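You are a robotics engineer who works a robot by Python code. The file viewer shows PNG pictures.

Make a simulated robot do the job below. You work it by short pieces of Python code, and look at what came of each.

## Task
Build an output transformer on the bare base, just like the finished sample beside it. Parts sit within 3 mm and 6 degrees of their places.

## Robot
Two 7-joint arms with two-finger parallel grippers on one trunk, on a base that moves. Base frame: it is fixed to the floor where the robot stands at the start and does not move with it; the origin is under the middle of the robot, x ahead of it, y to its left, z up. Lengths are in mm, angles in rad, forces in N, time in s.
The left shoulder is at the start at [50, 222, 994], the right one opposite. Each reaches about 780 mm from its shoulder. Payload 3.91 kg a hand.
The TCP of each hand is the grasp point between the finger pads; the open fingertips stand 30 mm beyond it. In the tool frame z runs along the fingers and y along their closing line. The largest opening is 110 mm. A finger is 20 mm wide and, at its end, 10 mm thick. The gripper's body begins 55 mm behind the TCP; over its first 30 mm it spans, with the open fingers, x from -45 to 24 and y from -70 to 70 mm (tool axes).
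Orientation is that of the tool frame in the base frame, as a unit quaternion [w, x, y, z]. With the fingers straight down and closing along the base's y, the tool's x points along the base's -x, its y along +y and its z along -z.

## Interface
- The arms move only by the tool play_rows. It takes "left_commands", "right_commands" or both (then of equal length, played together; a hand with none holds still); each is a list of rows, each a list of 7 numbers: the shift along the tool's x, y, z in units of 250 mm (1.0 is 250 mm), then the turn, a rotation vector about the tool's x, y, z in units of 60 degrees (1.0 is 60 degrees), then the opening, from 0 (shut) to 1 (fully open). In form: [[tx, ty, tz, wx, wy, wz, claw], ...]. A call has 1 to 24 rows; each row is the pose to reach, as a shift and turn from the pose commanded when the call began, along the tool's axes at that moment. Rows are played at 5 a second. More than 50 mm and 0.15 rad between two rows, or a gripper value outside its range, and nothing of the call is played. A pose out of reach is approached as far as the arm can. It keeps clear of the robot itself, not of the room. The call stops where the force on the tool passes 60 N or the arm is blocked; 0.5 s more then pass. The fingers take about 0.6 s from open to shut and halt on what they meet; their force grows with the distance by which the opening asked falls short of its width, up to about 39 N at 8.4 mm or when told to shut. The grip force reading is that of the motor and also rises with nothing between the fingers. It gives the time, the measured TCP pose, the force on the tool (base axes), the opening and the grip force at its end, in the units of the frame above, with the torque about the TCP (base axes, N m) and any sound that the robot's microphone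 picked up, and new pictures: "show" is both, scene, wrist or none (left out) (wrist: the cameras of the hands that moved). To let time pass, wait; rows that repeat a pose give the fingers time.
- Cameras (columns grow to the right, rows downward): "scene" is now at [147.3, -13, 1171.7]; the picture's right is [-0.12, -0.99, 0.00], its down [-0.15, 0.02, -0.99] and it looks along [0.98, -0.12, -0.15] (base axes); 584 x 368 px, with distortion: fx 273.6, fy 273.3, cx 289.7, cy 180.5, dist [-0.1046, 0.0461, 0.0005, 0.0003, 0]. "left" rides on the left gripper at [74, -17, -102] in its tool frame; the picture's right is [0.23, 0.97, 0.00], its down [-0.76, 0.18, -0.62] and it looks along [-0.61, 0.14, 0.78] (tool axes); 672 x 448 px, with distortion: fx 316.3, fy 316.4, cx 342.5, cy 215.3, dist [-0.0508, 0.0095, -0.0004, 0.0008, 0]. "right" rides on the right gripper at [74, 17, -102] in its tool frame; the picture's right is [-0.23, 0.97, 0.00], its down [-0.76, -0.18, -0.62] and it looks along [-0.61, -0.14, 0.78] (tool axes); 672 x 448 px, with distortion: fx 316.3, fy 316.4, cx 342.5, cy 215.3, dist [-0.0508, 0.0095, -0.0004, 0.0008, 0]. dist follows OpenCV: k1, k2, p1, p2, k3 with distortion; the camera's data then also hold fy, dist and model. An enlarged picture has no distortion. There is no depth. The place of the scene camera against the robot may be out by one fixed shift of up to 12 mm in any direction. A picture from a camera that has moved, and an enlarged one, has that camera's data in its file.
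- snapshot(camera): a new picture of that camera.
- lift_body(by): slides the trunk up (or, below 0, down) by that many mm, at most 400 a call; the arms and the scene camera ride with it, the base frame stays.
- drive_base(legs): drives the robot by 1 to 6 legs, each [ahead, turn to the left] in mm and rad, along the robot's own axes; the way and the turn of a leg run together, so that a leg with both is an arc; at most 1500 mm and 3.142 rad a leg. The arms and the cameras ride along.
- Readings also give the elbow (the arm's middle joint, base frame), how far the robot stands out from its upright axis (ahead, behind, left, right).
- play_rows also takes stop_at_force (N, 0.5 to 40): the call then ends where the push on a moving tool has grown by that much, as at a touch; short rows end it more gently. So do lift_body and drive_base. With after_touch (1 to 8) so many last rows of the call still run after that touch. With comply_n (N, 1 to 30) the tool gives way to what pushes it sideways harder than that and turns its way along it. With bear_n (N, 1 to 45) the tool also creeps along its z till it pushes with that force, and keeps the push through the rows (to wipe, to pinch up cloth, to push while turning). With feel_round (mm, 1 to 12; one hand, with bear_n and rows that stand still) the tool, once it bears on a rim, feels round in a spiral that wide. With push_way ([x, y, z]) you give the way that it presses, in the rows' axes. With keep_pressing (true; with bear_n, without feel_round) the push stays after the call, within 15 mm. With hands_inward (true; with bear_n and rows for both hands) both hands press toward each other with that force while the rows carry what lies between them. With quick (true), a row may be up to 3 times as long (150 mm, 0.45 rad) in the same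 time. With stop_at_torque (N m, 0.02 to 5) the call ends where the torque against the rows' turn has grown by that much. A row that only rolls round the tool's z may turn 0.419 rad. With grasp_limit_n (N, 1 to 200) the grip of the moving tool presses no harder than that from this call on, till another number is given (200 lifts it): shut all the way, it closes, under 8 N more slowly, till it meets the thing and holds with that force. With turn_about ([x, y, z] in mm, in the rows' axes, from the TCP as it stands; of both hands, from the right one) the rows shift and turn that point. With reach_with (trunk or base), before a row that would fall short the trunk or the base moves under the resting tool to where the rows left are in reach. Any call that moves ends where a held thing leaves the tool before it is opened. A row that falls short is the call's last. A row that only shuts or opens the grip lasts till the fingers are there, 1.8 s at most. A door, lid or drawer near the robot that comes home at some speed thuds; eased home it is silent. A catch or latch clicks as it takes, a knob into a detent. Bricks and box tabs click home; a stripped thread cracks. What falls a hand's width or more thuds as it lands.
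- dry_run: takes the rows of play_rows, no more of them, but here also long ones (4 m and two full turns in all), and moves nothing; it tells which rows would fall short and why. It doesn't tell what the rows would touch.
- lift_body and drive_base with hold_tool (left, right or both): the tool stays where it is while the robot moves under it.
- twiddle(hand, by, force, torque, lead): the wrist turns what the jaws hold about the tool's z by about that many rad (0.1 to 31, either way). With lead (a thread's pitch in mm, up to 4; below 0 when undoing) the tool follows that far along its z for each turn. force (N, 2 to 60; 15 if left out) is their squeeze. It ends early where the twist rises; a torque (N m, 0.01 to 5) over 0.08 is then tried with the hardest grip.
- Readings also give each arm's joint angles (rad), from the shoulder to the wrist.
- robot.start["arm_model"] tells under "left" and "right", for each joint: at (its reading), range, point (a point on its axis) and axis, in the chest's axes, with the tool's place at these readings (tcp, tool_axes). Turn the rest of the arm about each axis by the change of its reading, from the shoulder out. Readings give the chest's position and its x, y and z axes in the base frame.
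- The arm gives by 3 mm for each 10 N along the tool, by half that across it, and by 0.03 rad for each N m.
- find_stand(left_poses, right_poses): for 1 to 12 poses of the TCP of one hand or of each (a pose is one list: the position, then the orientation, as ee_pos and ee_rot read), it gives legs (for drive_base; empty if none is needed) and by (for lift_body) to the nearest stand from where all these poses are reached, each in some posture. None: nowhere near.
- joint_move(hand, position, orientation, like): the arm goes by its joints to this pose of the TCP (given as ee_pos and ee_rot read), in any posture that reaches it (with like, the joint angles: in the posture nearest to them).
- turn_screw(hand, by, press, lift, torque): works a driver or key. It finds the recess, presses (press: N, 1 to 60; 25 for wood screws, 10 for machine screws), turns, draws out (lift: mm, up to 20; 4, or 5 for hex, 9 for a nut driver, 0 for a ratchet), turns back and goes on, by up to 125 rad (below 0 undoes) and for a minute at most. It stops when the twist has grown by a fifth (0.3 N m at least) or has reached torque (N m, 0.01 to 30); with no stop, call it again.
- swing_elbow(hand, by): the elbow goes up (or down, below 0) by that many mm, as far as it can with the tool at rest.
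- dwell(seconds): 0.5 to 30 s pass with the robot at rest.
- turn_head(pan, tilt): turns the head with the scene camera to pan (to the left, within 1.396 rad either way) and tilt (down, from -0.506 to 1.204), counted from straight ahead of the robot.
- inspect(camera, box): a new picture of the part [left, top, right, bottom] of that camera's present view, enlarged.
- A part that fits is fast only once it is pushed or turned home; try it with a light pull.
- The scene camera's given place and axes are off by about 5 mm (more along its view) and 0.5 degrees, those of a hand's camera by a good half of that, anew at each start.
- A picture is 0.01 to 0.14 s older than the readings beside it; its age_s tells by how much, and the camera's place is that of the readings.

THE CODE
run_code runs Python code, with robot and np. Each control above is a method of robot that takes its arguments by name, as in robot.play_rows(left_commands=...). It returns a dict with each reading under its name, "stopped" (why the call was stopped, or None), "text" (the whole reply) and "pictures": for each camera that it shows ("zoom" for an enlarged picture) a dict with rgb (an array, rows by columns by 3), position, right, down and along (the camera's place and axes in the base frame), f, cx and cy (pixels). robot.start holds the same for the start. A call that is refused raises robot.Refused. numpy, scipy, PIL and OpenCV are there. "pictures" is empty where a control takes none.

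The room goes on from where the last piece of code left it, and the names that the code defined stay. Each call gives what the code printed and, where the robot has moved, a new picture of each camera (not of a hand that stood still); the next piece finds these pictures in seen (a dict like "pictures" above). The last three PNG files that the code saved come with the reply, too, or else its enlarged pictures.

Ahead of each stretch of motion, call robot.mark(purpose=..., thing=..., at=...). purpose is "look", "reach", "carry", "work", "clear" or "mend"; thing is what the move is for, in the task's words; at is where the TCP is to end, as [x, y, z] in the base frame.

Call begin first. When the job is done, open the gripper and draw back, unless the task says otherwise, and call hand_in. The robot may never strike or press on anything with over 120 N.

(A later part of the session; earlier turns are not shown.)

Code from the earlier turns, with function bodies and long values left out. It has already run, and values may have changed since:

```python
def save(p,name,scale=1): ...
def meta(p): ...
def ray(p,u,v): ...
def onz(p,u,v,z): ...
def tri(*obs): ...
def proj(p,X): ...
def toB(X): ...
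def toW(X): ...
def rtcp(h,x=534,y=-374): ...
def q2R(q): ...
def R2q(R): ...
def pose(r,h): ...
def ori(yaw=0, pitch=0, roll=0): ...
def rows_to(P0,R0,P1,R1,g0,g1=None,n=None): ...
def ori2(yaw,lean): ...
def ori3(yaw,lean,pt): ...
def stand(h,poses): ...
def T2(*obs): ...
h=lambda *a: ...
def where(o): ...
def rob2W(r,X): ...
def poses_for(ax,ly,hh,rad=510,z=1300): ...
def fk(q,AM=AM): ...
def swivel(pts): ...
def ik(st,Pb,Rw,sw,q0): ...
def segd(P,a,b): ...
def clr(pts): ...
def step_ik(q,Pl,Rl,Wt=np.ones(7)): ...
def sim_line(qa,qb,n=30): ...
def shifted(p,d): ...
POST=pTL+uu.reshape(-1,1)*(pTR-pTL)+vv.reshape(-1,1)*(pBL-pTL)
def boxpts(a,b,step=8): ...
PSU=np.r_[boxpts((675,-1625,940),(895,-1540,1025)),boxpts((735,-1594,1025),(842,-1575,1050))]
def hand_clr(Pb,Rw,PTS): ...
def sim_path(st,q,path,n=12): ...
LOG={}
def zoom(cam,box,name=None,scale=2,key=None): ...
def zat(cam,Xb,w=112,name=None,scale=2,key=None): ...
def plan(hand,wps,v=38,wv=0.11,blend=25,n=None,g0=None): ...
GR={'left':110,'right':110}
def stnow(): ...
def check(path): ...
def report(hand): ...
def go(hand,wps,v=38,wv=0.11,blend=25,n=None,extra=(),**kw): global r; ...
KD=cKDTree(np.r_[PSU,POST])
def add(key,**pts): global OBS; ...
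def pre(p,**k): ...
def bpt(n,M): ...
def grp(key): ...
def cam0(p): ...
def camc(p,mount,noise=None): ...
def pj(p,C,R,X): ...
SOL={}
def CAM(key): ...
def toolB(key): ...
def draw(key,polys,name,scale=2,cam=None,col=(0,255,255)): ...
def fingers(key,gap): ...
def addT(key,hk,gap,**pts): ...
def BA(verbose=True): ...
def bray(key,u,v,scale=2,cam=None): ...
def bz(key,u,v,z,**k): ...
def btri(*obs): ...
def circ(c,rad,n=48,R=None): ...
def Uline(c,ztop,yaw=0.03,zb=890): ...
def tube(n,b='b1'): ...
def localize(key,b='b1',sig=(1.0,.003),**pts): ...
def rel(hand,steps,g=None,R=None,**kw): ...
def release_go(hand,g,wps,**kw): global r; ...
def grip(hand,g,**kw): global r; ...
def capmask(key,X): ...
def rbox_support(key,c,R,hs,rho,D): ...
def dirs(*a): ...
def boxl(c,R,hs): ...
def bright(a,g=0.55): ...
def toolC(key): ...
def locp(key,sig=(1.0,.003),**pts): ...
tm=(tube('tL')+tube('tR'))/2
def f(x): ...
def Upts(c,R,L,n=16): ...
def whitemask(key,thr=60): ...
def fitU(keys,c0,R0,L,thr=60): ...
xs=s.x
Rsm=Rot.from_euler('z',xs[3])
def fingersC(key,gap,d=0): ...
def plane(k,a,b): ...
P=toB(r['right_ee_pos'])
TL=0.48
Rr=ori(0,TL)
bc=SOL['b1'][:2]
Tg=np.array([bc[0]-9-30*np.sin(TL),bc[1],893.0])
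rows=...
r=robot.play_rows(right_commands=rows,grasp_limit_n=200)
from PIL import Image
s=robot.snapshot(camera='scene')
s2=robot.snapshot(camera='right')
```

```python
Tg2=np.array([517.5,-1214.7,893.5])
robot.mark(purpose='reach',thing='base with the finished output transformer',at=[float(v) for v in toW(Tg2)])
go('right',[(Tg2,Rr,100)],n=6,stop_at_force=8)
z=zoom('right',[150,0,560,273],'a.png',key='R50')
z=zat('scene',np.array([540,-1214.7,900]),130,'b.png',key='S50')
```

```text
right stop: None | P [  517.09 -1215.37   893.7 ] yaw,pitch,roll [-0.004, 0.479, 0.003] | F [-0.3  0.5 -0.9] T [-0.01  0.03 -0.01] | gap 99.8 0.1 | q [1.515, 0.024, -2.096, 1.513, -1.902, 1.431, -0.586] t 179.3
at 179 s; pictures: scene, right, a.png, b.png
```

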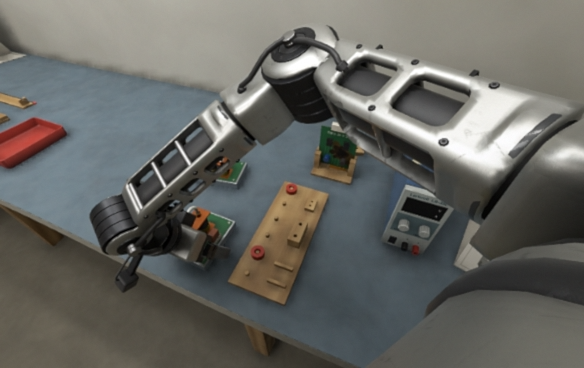

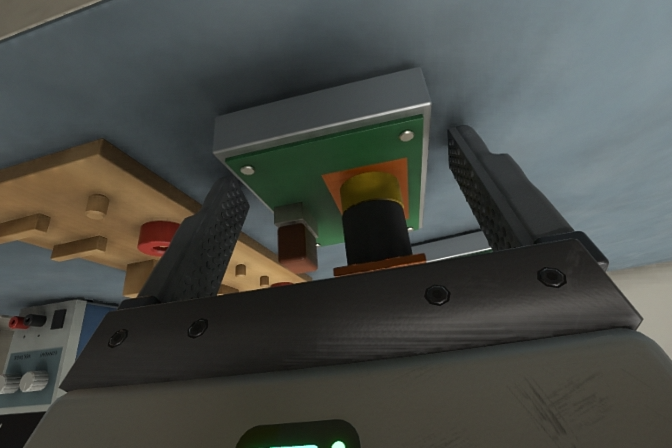

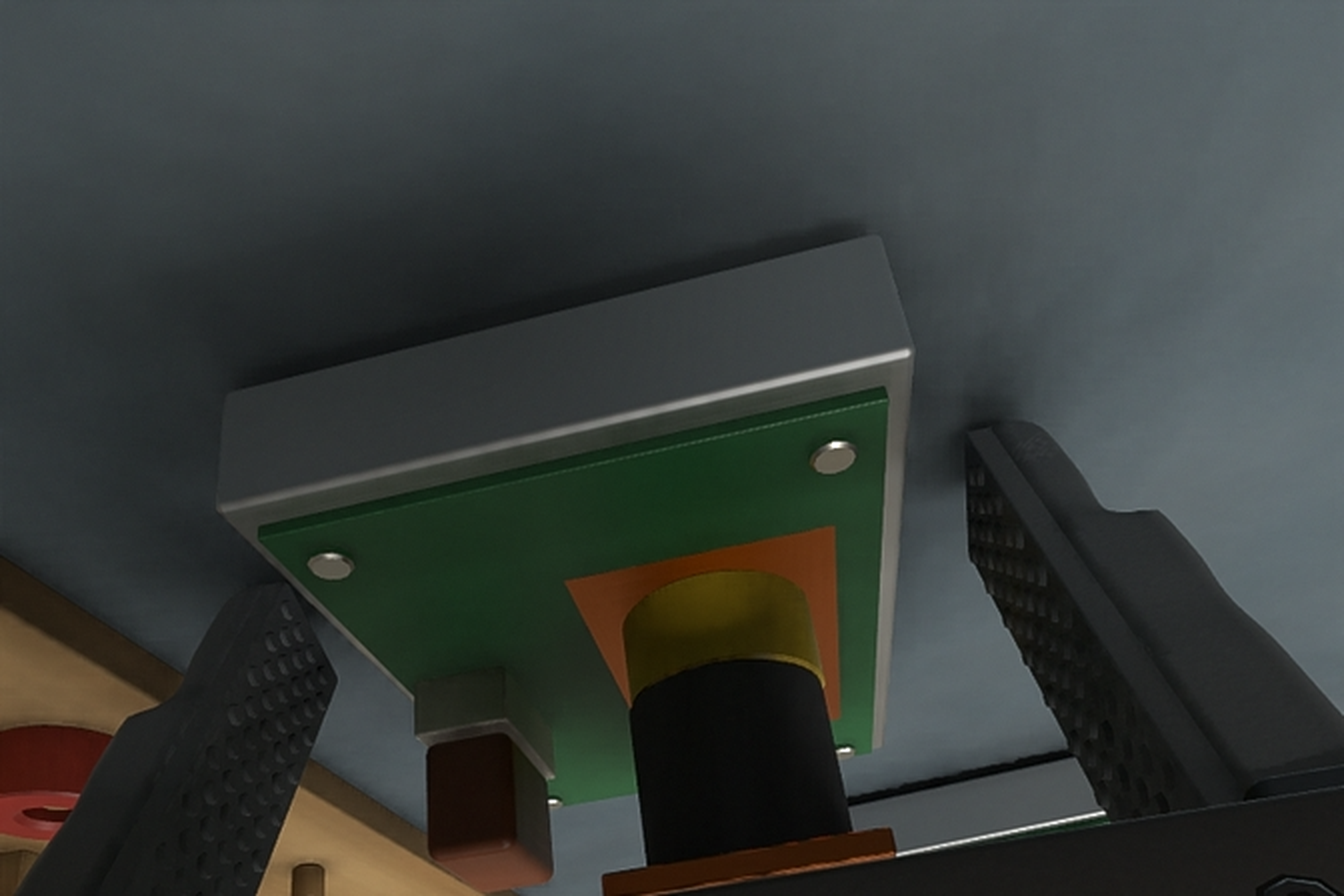

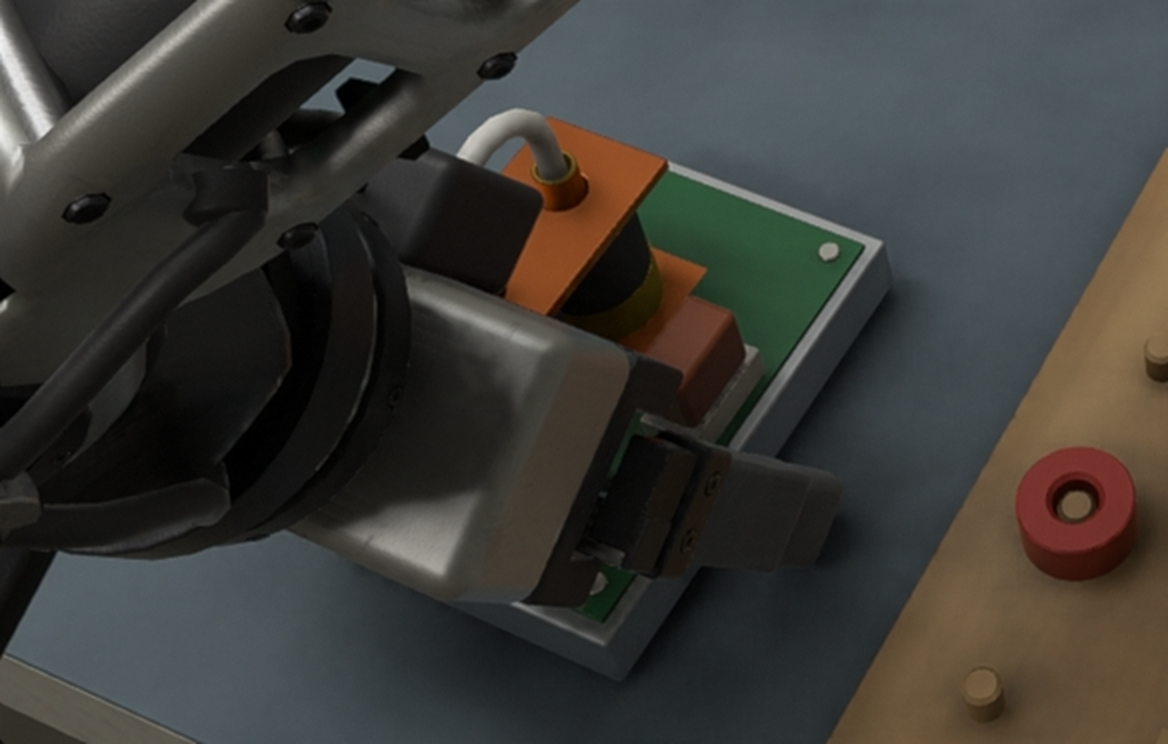

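```python
P0,R0=pose(r,'right');P0b=toB(P0)
# base box in tool frame
bx=np.array([[x,y,z] for x in np.linspace(-58,58,9) for y in np.linspace(-39,39,7) for z in (858.5,880)])+np.array([540.4,-1214.7,0])
bt=R0.inv().apply(np.array([toW(p) for p in bx])-P0)
def baseclr(path):
    out=[]
    for P,R in path:
        pts=np.array([toB(p) for p in toW(P)+R.apply(bt)])
        out.append((KD.query(pts)[0].min(),pts[:,2].min(),pts[:,0].max(),pts.mean(0)))
    return out
wps=[((519,-1215,965),Rr,60),((570,-1240,1050),ori(-0.1,0.48),60),((900,-1530,1130),ori(-1.2,0.48),60),((985,-1684,1110),ori(-1.565,0.48),60)]
rows,path=plan('right',wps,n=24)
check(path)
for (P,R),c in zip(path,baseclr(path)):
    tilt=np.degrees(np.arccos(np.clip((R*R0.inv()).apply([0,0,1])[2],-1,1)))
    print(P.round(),np.round(c[:3]),round(tilt,1))
print(robot.dry_run(right_commands=rows)['text'])
path2=path+[(np.array([985,-1686,z]),ori(-1.565,0.48)) for z in np.linspace(1100,893,12)]
check(path2)
for (P,R),c in list(zip(path2,baseclr(path2)))[-12:]: print(P.round(),np.round(c[:3]),c[3].round(),round(hand_clr(P,R,PSU)),round(hand_clr(P,R,POST)))
```

```text
model end q [ 2.07  1.26 -2.18  0.88 -1.81  1.79 -1.12] clearances [169. 234.  99.  47.]
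[  517. -1215.   894.] [302. 858. 598.] 0.0
[  517. -1215.   900.] [301. 865. 599.] 0.0
[  518. -1215.   919.] [298. 884. 599.] 0.1
[  521. -1216.   950.] [294. 915. 602.] 0.1
[  532. -1221.   984.] [285. 949. 614.] 0.2
[  550. -1230.  1016.] [271. 980. 633.] 0.2
[  571. -1243.  1042.] [ 252. 1007.  656.] 0.2
[  596. -1263.  1056.] [ 224. 1020.  684.] 0.2
[  624. -1288.  1063.] [ 193. 1028.  713.] 0.2
[  652. -1312.  1070.] [ 163. 1035.  742.] 0.2
[  680. -1337.  1077.] [ 133. 1041.  771.] 0.2
[  708. -1361.  1084.] [ 105. 1048.  798.] 0.2
[  736. -1386.  1090.] [  80. 1055.  825.] 0.2
[  764. -1411.  1097.] [  59. 1062.  851.] 0.2
[  792. -1435.  1104.] [  48. 1069.  876.] 0.2
[  820. -1460.  1111.] [  37. 1075.  901.] 0.2
[  848. -1485.  1118.] [  36. 1082.  925.] 0.2
[  876. -1510.  1124.] [  45. 1089.  947.] 0.2
[  901. -1537.  1127.] [  52. 1092.  967.] 0.2
[  921. -1569.  1125.] [  56. 1090.  982.] 0.2
[  939. -1601.  1121.] [  61. 1085.  995.] 0.2
[  958. -1634.  1116.] [  60. 1081. 1007.] 0.2
[  973. -1662.  1113.] [  65. 1078. 1017.] 0.2
[  982. -1678.  1111.] [  72. 1075. 1023.] 0.2
[  985. -1684.  1110.] [  76. 1075. 1025.] 0.2
every row is in reach
model end q [ 1.35  1.07 -2.18  0.59 -1.39  1.26 -1.07] clearances [98. 73. 96. 20.]
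[  985. -1686.  1100.] [  70. 1065. 1025.] [  986. -1709.  1076.] 83 103
[  985. -1686.  1081.] [  62. 1046. 1025.] [  986. -1709.  1057.] 75 101
[  985. -1686.  1062.] [  58. 1027. 1025.] [  986. -1709.  1038.] 67 96
[  985. -1686.  1044.] [  58. 1008. 1025.] [  986. -1709.  1019.] 59 96
[  985. -1686.  1025.] [  58.  989. 1025.] [  986. -1709.  1000.] 45 98
[  985. -1686.  1006.] [  58.  971. 1025.] [  986. -1709.   981.] 31 102
[  985. -1686.   987.] [  58.  952. 1025.] [  986. -1709.   963.] 24 107
[  985. -1686.   968.] [  58.  933. 1025.] [  986. -1709.   944.] 20 114
[  985. -1686.   949.] [  58.  914. 1025.] [  986. -1709.   925.] 20 120
[  985. -1686.   931.] [  62.  895. 1025.] [  986. -1709.   906.] 20 126
[  985. -1686.   912.] [  71.  876. 1025.] [  986. -1709.   887.] 20 133
[  985. -1686.   893.] [  84.  858. 1025.] [  986. -1709.   869.] 20 140
at 179 s; pictures: scene
```

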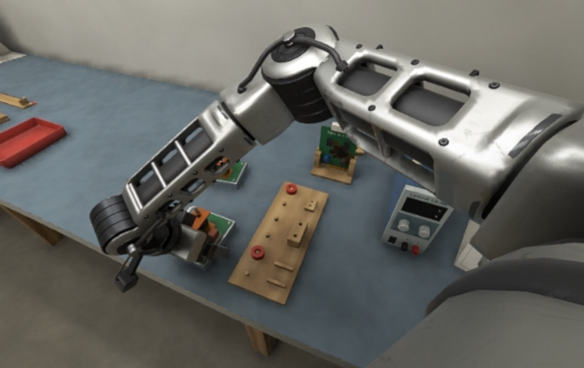

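```python
grip('right',60)
z=zoom('right',[150,0,560,273],'a.png',key='R51')
if 73<r['right_finger_gap']<79:
    robot.mark(purpose='carry',thing='base with the finished output transformer',at=[float(v) for v in toW([987,-1686,893])])
    go('right',[((518,-1215.3,935),Rr,60)],n=4)
    z=zoom('right',[150,0,560,273],'b.png',key='R52')
    z=zat('scene',np.array([540,-1214.7,940]),130,'c.png',key='S52')
```

```text
right stop: None | P [  516.81 -1215.32   893.5 ] yaw,pitch,roll [0.006, 0.48, 0.003] | F [-0.5  1.   0.5] T [0.17 0.07 0.12] | gap 75.5 38.9 | q [1.517, 0.024, -2.098, 1.517, -1.908, 1.428, -0.592] t 179.8
   > left_mean force: [-0.05, 0.24, -0.12]
   > right_mean force: [-0.45, 0.14, -0.57]
right stop: None | P [  518.93 -1215.54   934.7 ] yaw,pitch,roll [0.002, 0.478, -0.004] | F [-0.2  0.2 -5.8] T [ 0.01  0.18 -0.02] | gap 75.5 39.1 | q [1.599, 0.056, -2.042, 1.583, -1.841, 1.489, -0.607] t 181.0
at 181 s; pictures: scene, right, a.png, b.png, c.png
```

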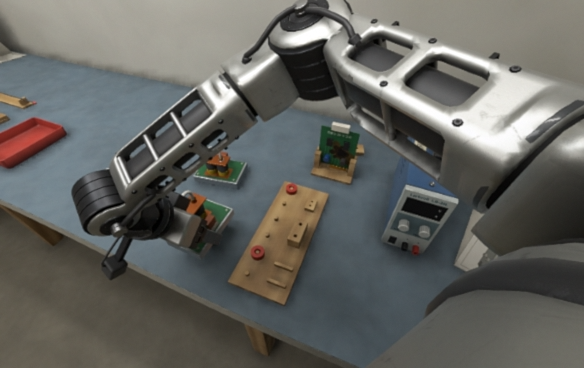

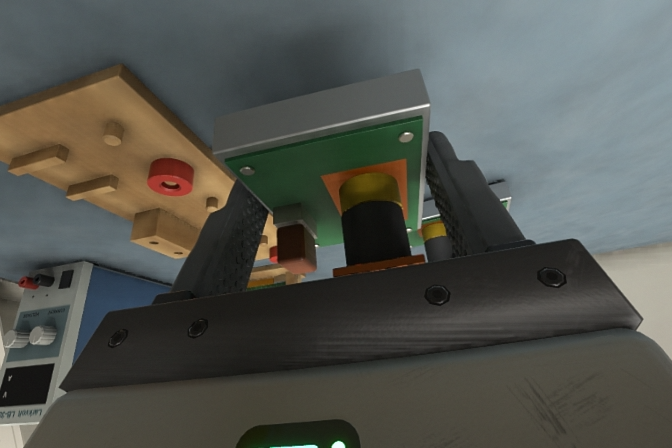

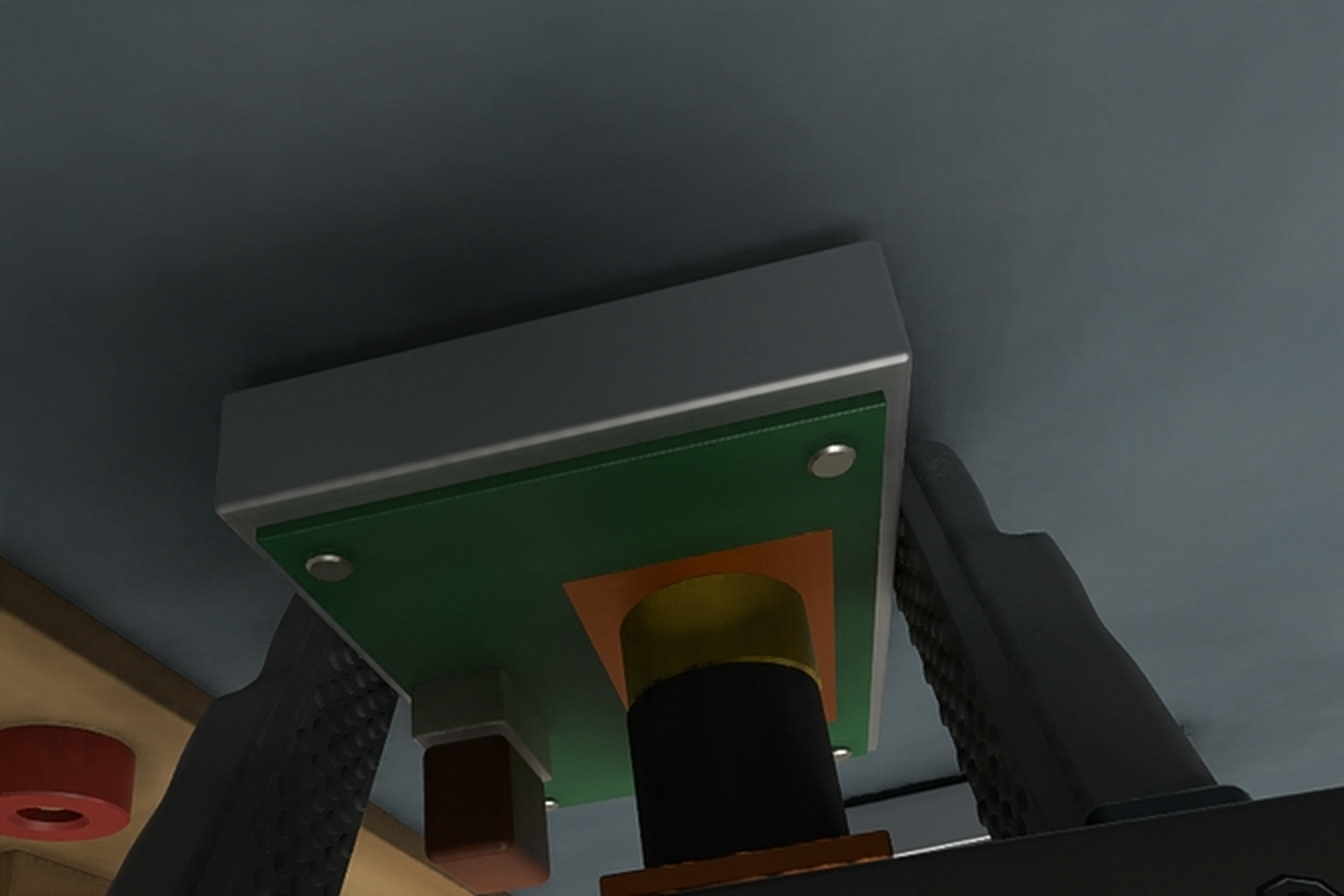

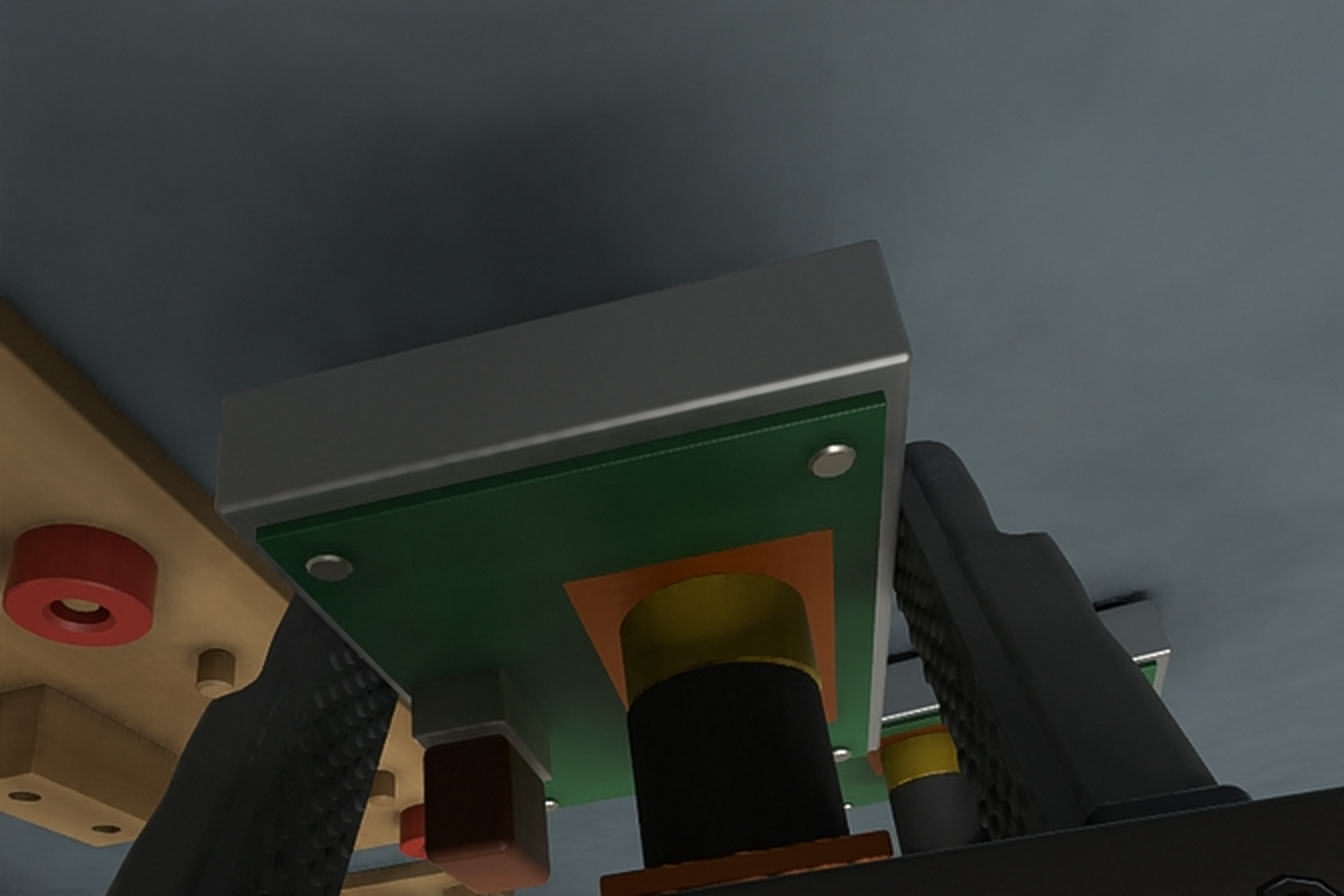

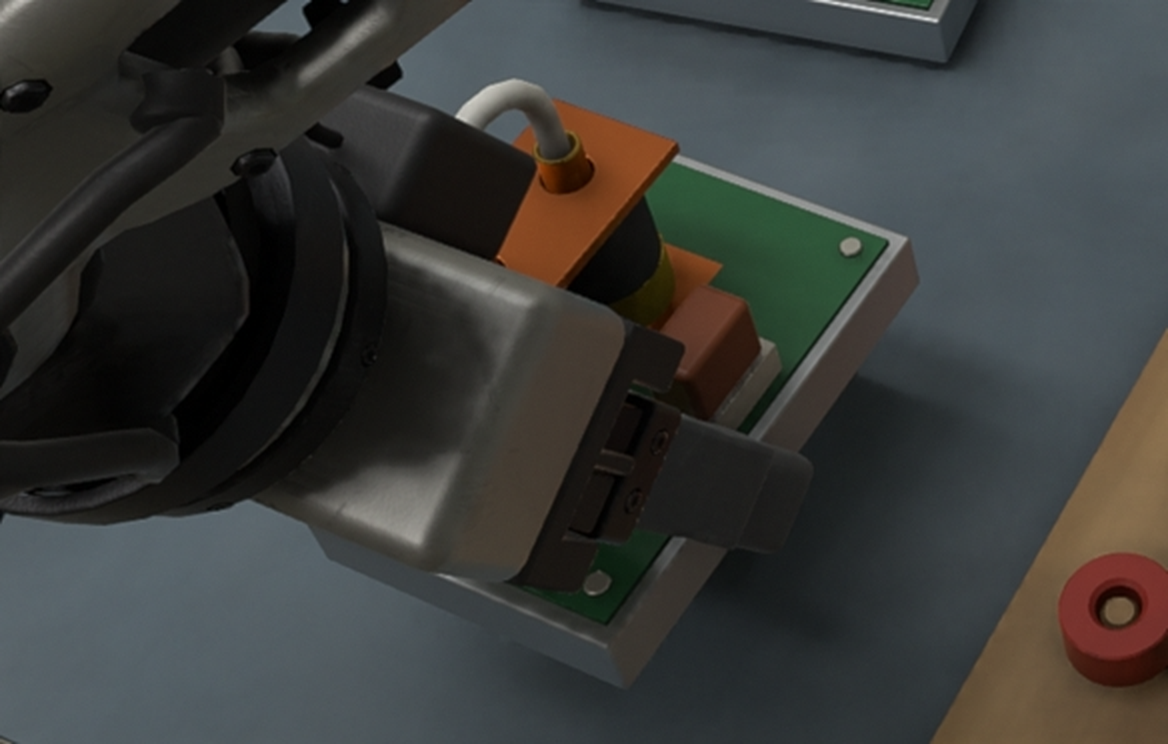

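```python
wps=[((524,-1217,975),Rr,60),((570,-1240,1050),ori(-0.1,0.48),60),((900,-1530,1132),ori(-1.2,0.48),60),((987,-1686,1115),ori(-1.565,0.48),60),((987,-1686,1075),ori(-1.565,0.48),60)]
rows,path=plan('right',wps,n=24)
m=check(path); bc=min(c[0] for c in baseclr(path)); print(bc)
if m[0]>70 and m[1]>70 and m[3]>20 and bc>25:
    go('right',wps,n=24)
    z=zoom('right',[150,0,560,273],'a.png',key='R53')
    z=zat('scene',np.array([985,-1690,1020]),220,'b.png',key='S53')
```

```text
model end q [ 1.98  1.27 -2.19  0.88 -1.76  1.71 -1.09] clearances [152. 213. 100.  49.]
36.779792698931544
right stop: None | P [  984.38 -1688.1   1078.5 ] yaw,pitch,roll [-1.577, 0.476, 0.003] | F [-0.8 -0.3 -6.9] T [ 0.19  0.   -0.04] | gap 75.5 39.0 | q [2.012, 1.292, -2.189, 0.916, -1.777, 1.726, -1.066] t 187.3
at 187 s; pictures: scene, right, a.png, b.png
```

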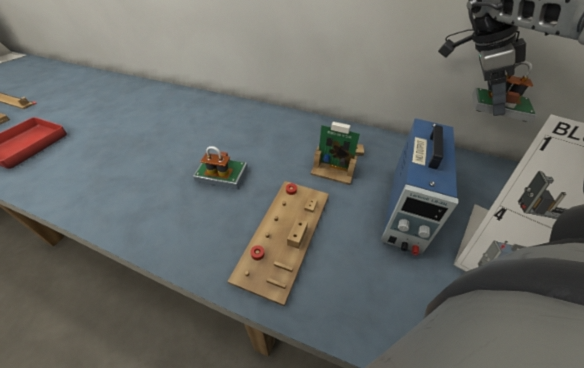

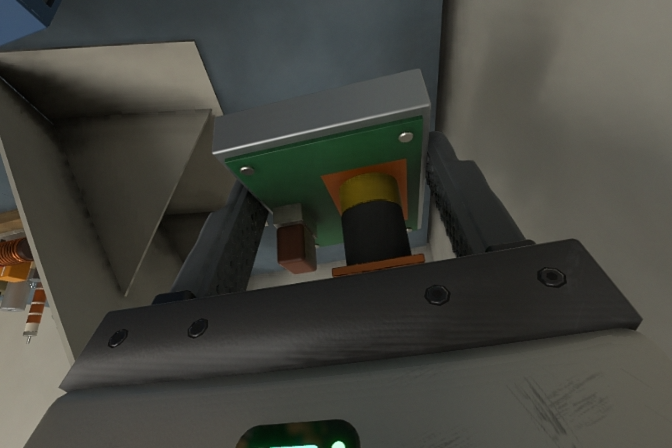

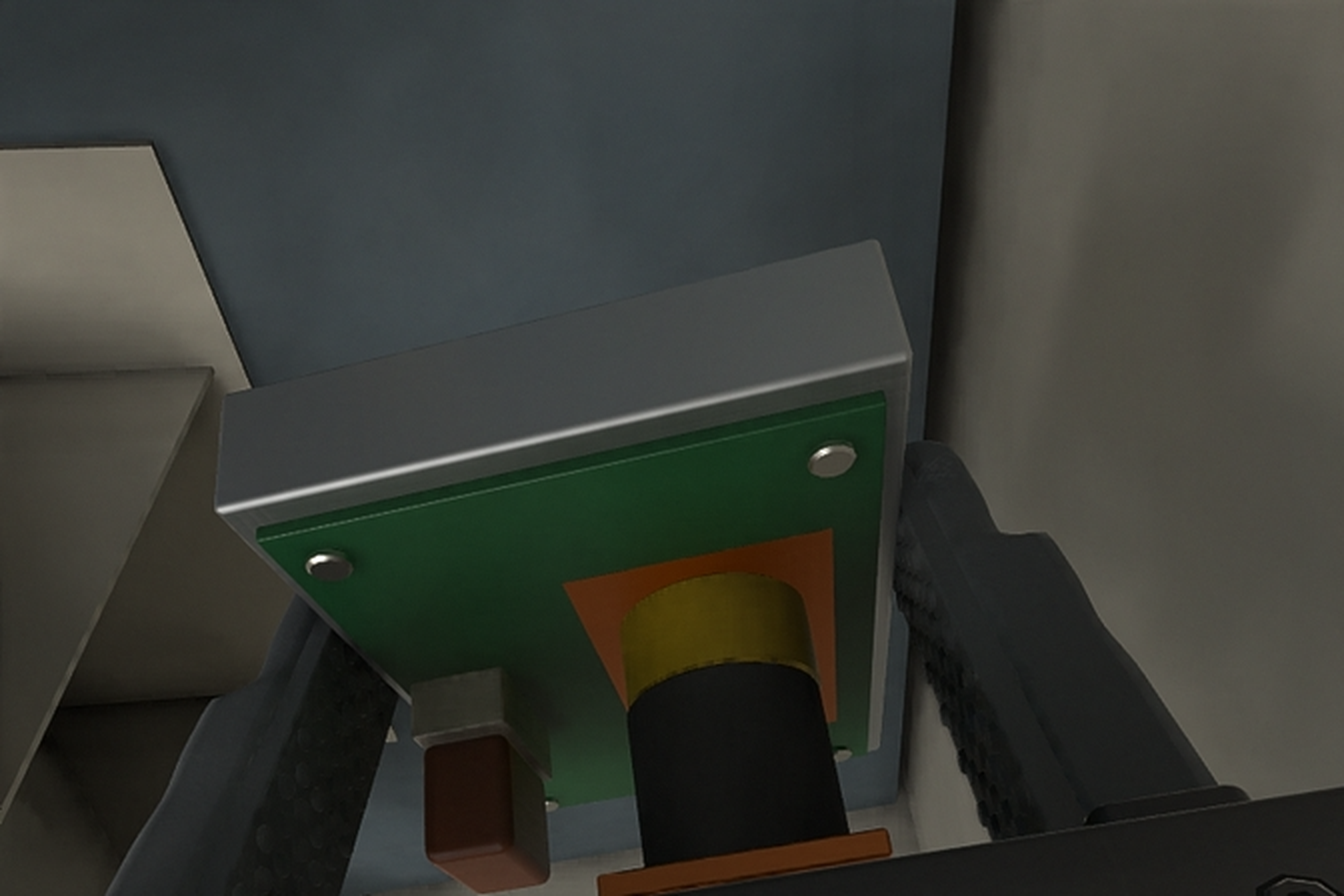

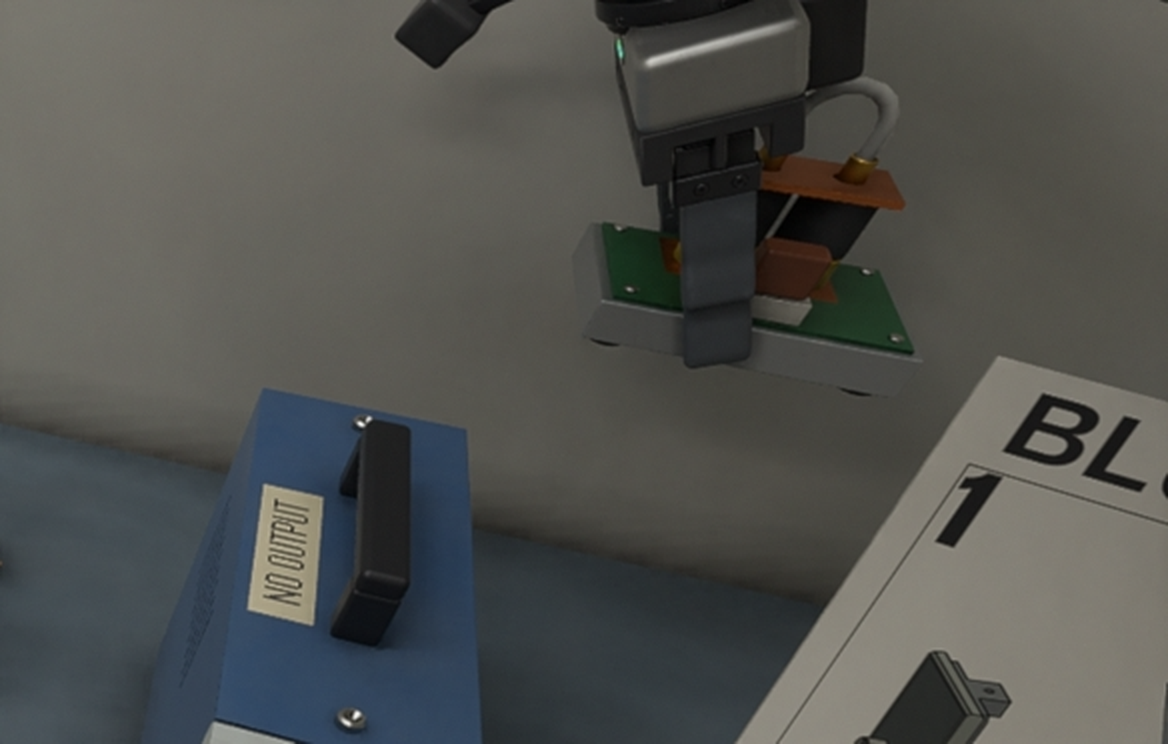

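```python
z=LOG['R53']
def rayz(p,u,v,zz):
    d=np.array(p['along'])+np.array(p['right'])*(u-p['cx'])/p['f']+np.array(p['down'])*(v-p['cy'])/p['f']
    o=np.array(p['position']);return toB(o+d*(zz-o[2])/d[2])
for nm,(u,v) in dict(footcorner=(152,145),footedge=(250,385),wall1=(955,5),wall2=(928,430),wall3=(900,780)).items(): print(nm,rayz(z,u/2,v/2,860).round())
Rf=ori(-1.565,0.48)
wps=[((989,-1687,905),Rf,60)]
rows,path=plan('right',wps,n=10);check(path);print(robot.dry_run(right_commands=rows)['text'])
print(r['text'])
```

```text
footcorner [  857. -1738.   860.]
footedge [  833. -1829.   860.]
wall1 [ 1082. -1761.   860.]
wall2 [ 1086. -1943.   860.]
wall3 [ 1092. -2417.   860.]
model end q [ 1.39  1.08 -2.19  0.59 -1.4   1.28 -1.08] clearances [99. 84. 95. 23.]
every row is in reach
clock: 187.3
left_ee_pos: [1138.7, -312.0, 1338.0]
left_ee_rot: [0.0, 0.811, -0.585, 0.001]
left_wrist_force: [-0.1, -0.3, 0.4]
left_ft_torque: [0.0, 0.01, -0.03]
left_finger_gap: 110.1
left_grip_force: 0.1
left_joint angles: [2.183, 0.38, -1.532, 1.192, 2.035, -2.009, 0.927]
left_elbow: [1006.7, -535.1, 1396.4]
right_ee_pos: [1946.6, -171.5, 1078.5]
right_ee_rot: [0.225, 0.297, 0.925, -0.071]
right_wrist_force: [-0.2, -0.8, -6.9]
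right_ft_torque: [0.11, 0.16, -0.04]
right_finger_gap: 75.5
right_grip_force: 39.0
right_joint angles: [2.012, 1.292, -2.189, 0.916, -1.777, 1.726, -1.066]
right_elbow: [1826.6, -404.5, 1268.4]
right joints allow a turn about the tool's z of: [4.014, -1.92]
trunk travel left (down, up): [-477.0, 6.0]
robot x, y, heading: [1390.8, -702.6, 1.891]
stands out: [498.0, 293.0, 377.0, 743.0]
chest position: [1394.3, -701.7, 1235.5]
chest axes: [[-0.3171, 0.9484, -0.0003], [-0.9484, -0.3171, 0.0007], [0.0006, 0.0005, 1.0]]
head pan, tilt: [-0.55, 0.801]
at 187 s; pictures: scene
```

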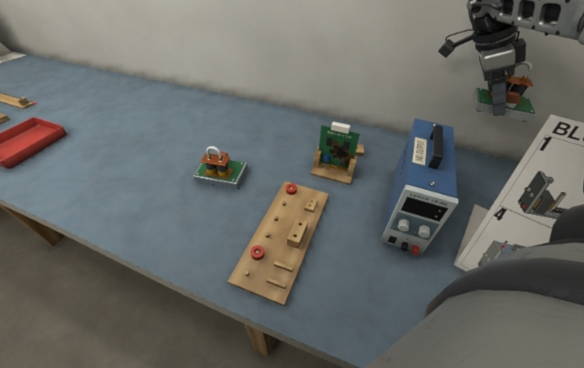

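```python
go('right',[((989,-1689,905),Rf,60)],n=10)
F=toB(r['right_wrist_force'])
if r['stopped'] is None and abs(F[0])<3 and abs(F[1])<3 and F[2]<-4:
    go('right',[((989,-1689,890),Rf,60)],n=8,stop_at_force=5)
z=zoom('right',[150,0,560,273],'a.png',key='R54')
z=zat('scene',np.array([985,-1700,930]),120,'b.png',key='S54')
```

```text
right stop: None | P [  989.21 -1688.35   905.3 ] yaw,pitch,roll [-1.565, 0.479, 0.005] | F [ 0.4 -1.1 -6.1] T [ 0.14  0.01 -0.01] | gap 75.5 38.9 | q [1.386, 1.103, -2.147, 0.623, -1.45, 1.286, -1.063] t 189.8
right stop: stopped in row 7 (right hand): the force on the tool changed by as much as was asked; the commanded pose now lies on the row's line, as far along as the tool got | P [  987.71 -1689.17   893.4 ] yaw,pitch,roll [-1.561, 0.486, -0.003] | F [-0.8  0.4 -4.6] T [ 0.19  0.   -0.03] | gap 75.5 39.1 | q [1.326, 1.066, -2.131, 0.555, -1.415, 1.274, -1.093] t 191.8
   > stopped in row 7 (right hand): the force on the tool changed by as much as was asked; the commanded pose now lies on the row's line, as far along as the tool got
at 192 s; pictures: scene, right, a.png, b.png
```

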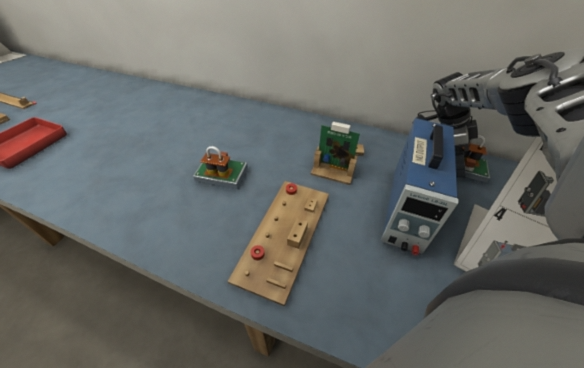

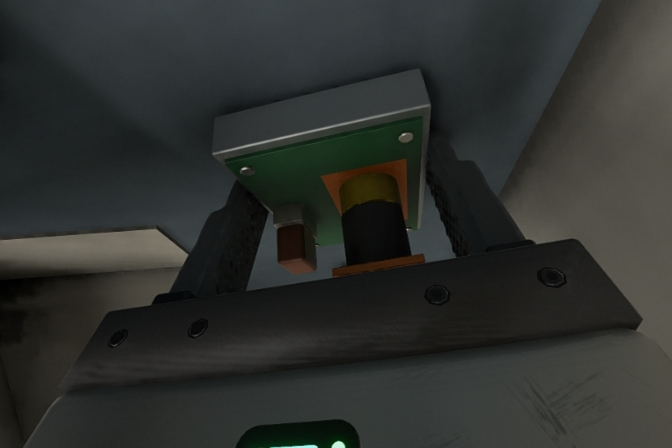

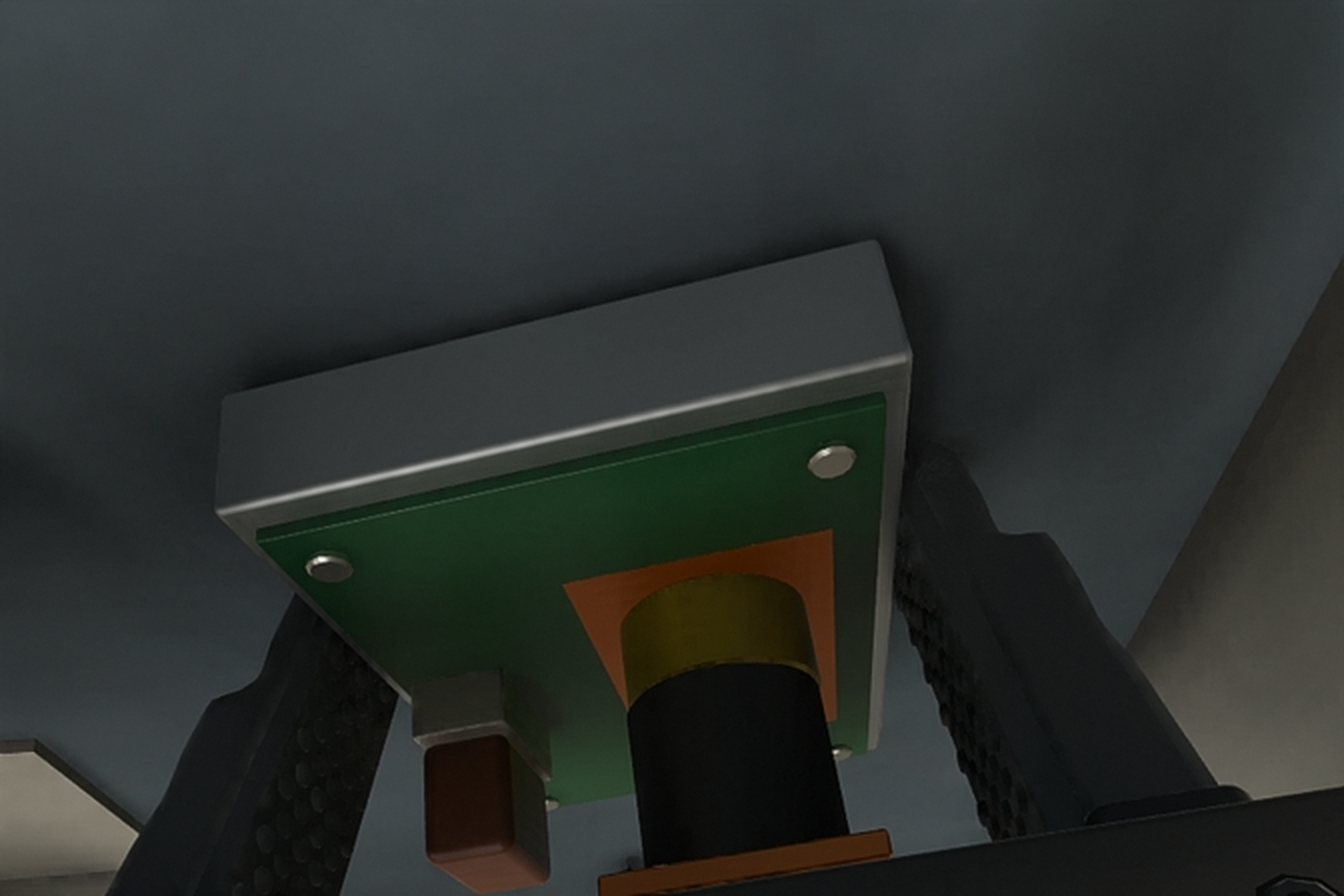

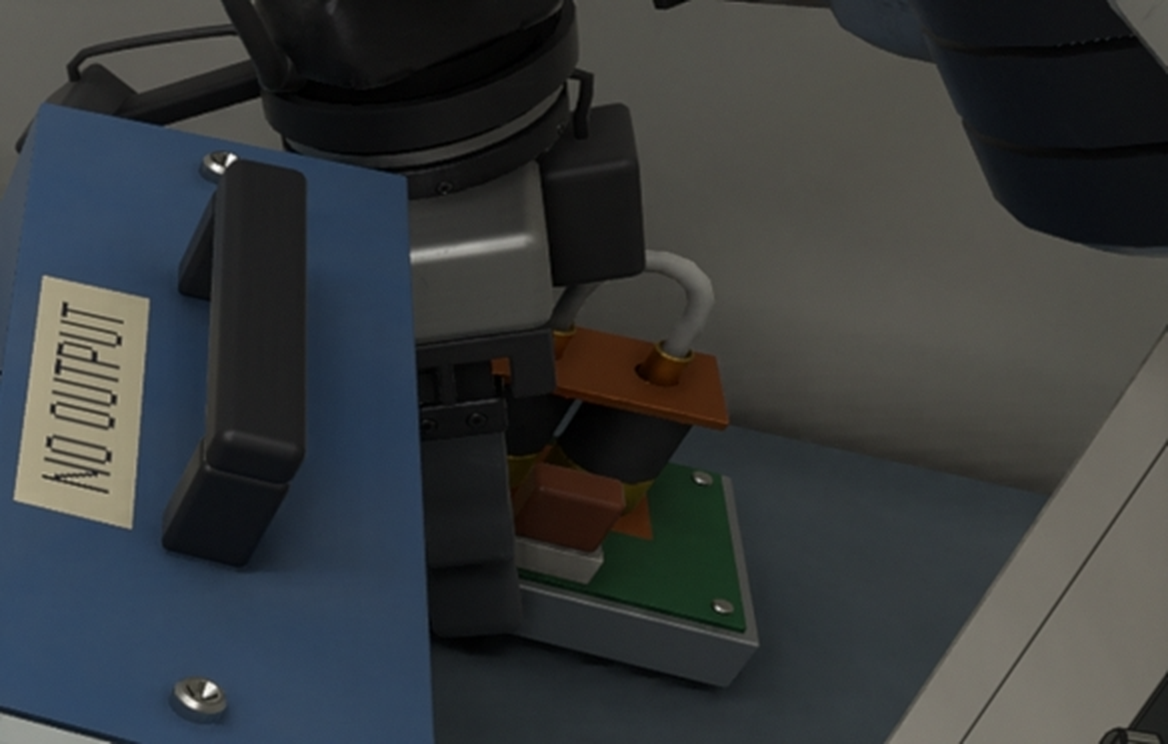

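```python
robot.mark(purpose='clear',thing='finished output transformer',at=[float(v) for v in toW([900,-1540,1160])])
P0,R0=pose(r,'right')
dn=R0.inv().apply([0,0,-0.6])/250
rows,path=plan('right',[((989,-1688,985),Rf,100)],n=6,g0=100);check(path)
rows=[[*map(float,dn),0,0,0,60/110],[*map(float,dn),0,0,0,100/110]]+rows
t=robot.dry_run(right_commands=rows)['text'];print(t)
if t.startswith('every'):
    r=robot.play_rows(right_commands=rows);GR['right']=100;report('right')
    z=zoom('right',[190,0,490,200],'a.png',key='R55')
    z=zat('scene',np.array([988,-1712,905]),97,'b.png',key='S55')
```

```text
model end q [ 1.68  1.22 -2.17  0.8  -1.62  1.48 -1.04] clearances [ 97.  78. 110.  23.]
every row is in reach
right stop: None | P [  988.66 -1687.39   984.5 ] yaw,pitch,roll [-1.561, 0.486, -0.003] | F [0.2 0.6 0.2] T [-0.   -0.01  0.01] | gap 99.6 0.1 | q [1.667, 1.22, -2.145, 0.792, -1.632, 1.487, -1.049] t 194.3
at 194 s; pictures: scene, right, a.png, b.png
```

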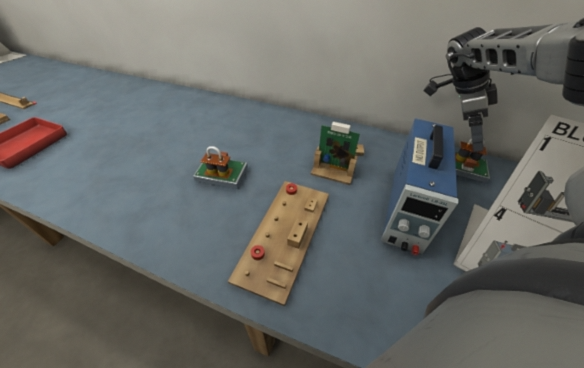

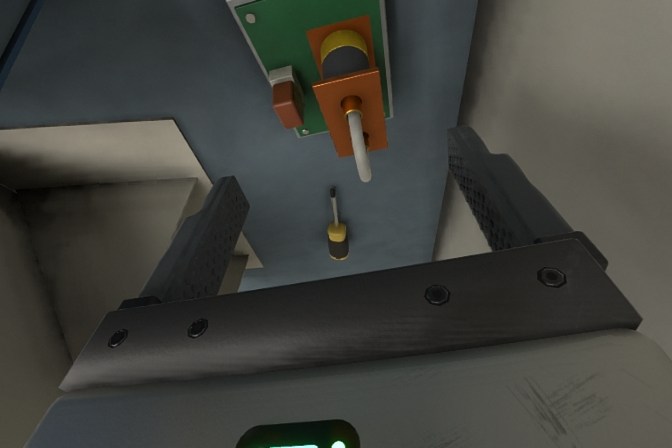

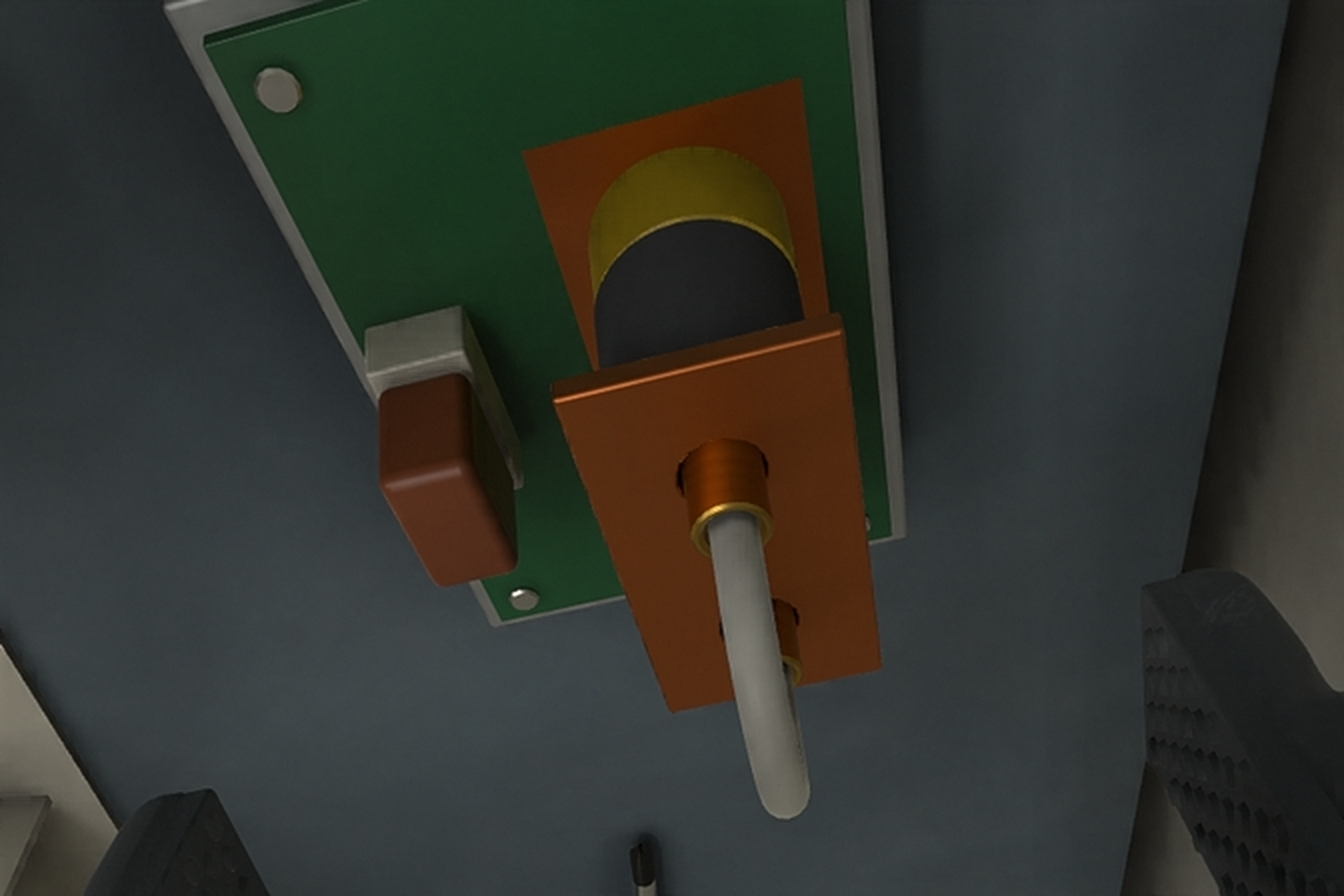

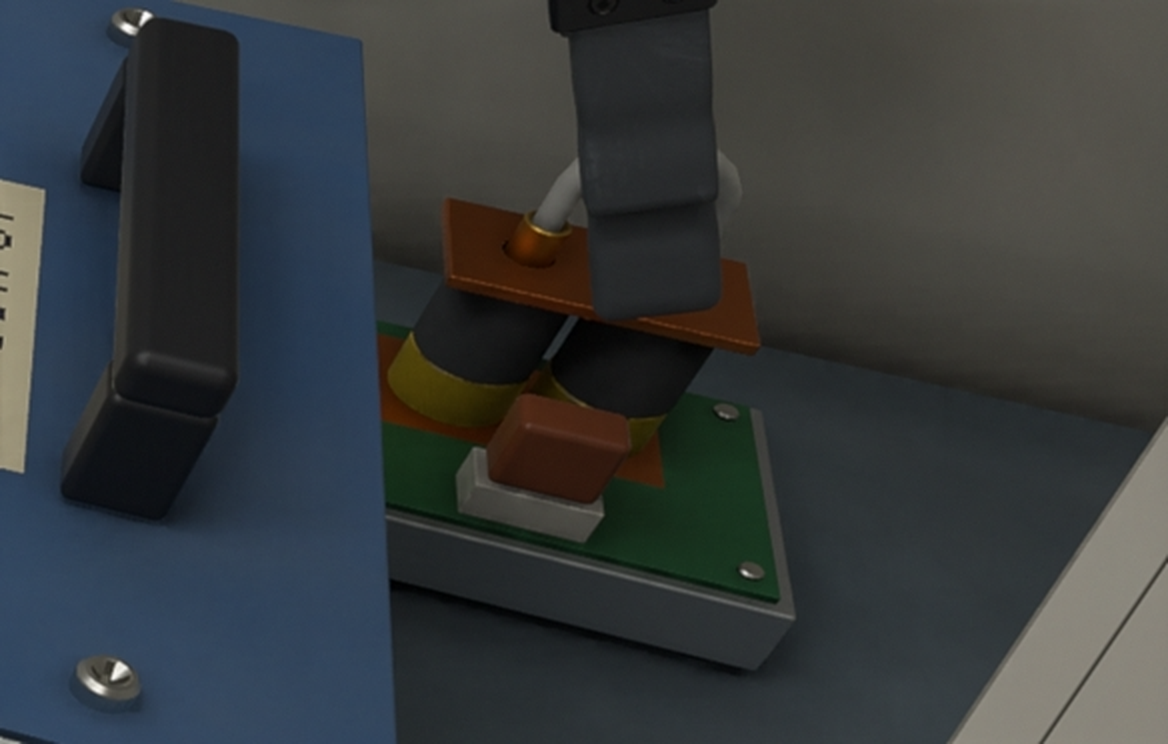

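```python
wps=[((987,-1684,1110),Rf,100),((900,-1540,1160),ori(-1.25,0.3),100)]
rows,path=plan('right',wps);m=check(path)
if m[0]>70 and m[1]>70 and m[3]>20:
    go('right',wps)
    z=zat('right',np.array([988,-1712,905]),180,'a.png',key='R56')
    z=zat('scene',np.array([988,-1712,905]),80,'b.png',key='S56')
    z=zat('scene',np.array([717,-1140,905]),97,'c.png',key='S56s')
print(xs,Rsm)
```

```text
model end q [ 2.16  1.25 -1.99  1.37 -1.66  1.93 -0.92] clearances [115. 154.  98.  28.]
right stop: None | P [  900.67 -1542.62  1161.1 ] yaw,pitch,roll [-1.254, 0.292, 0.003] | F [-0.3  0.3  0. ] T [-0.03 -0.05 -0.02] | gap 99.6 0.1 | q [2.162, 1.258, -1.988, 1.374, -1.667, 1.936, -0.922] t 196.6
[  716.92 -1140.02   880.44     1.74] Rotation.from_matrix(array([[-0.17, -0.99,  0.  ],
                            [ 0.99, -0.17,  0.  ],
                            [ 0.  ,  0.  ,  1.  ]]))
at 197 s; pictures: scene, right, a.png, b.png, c.png
```

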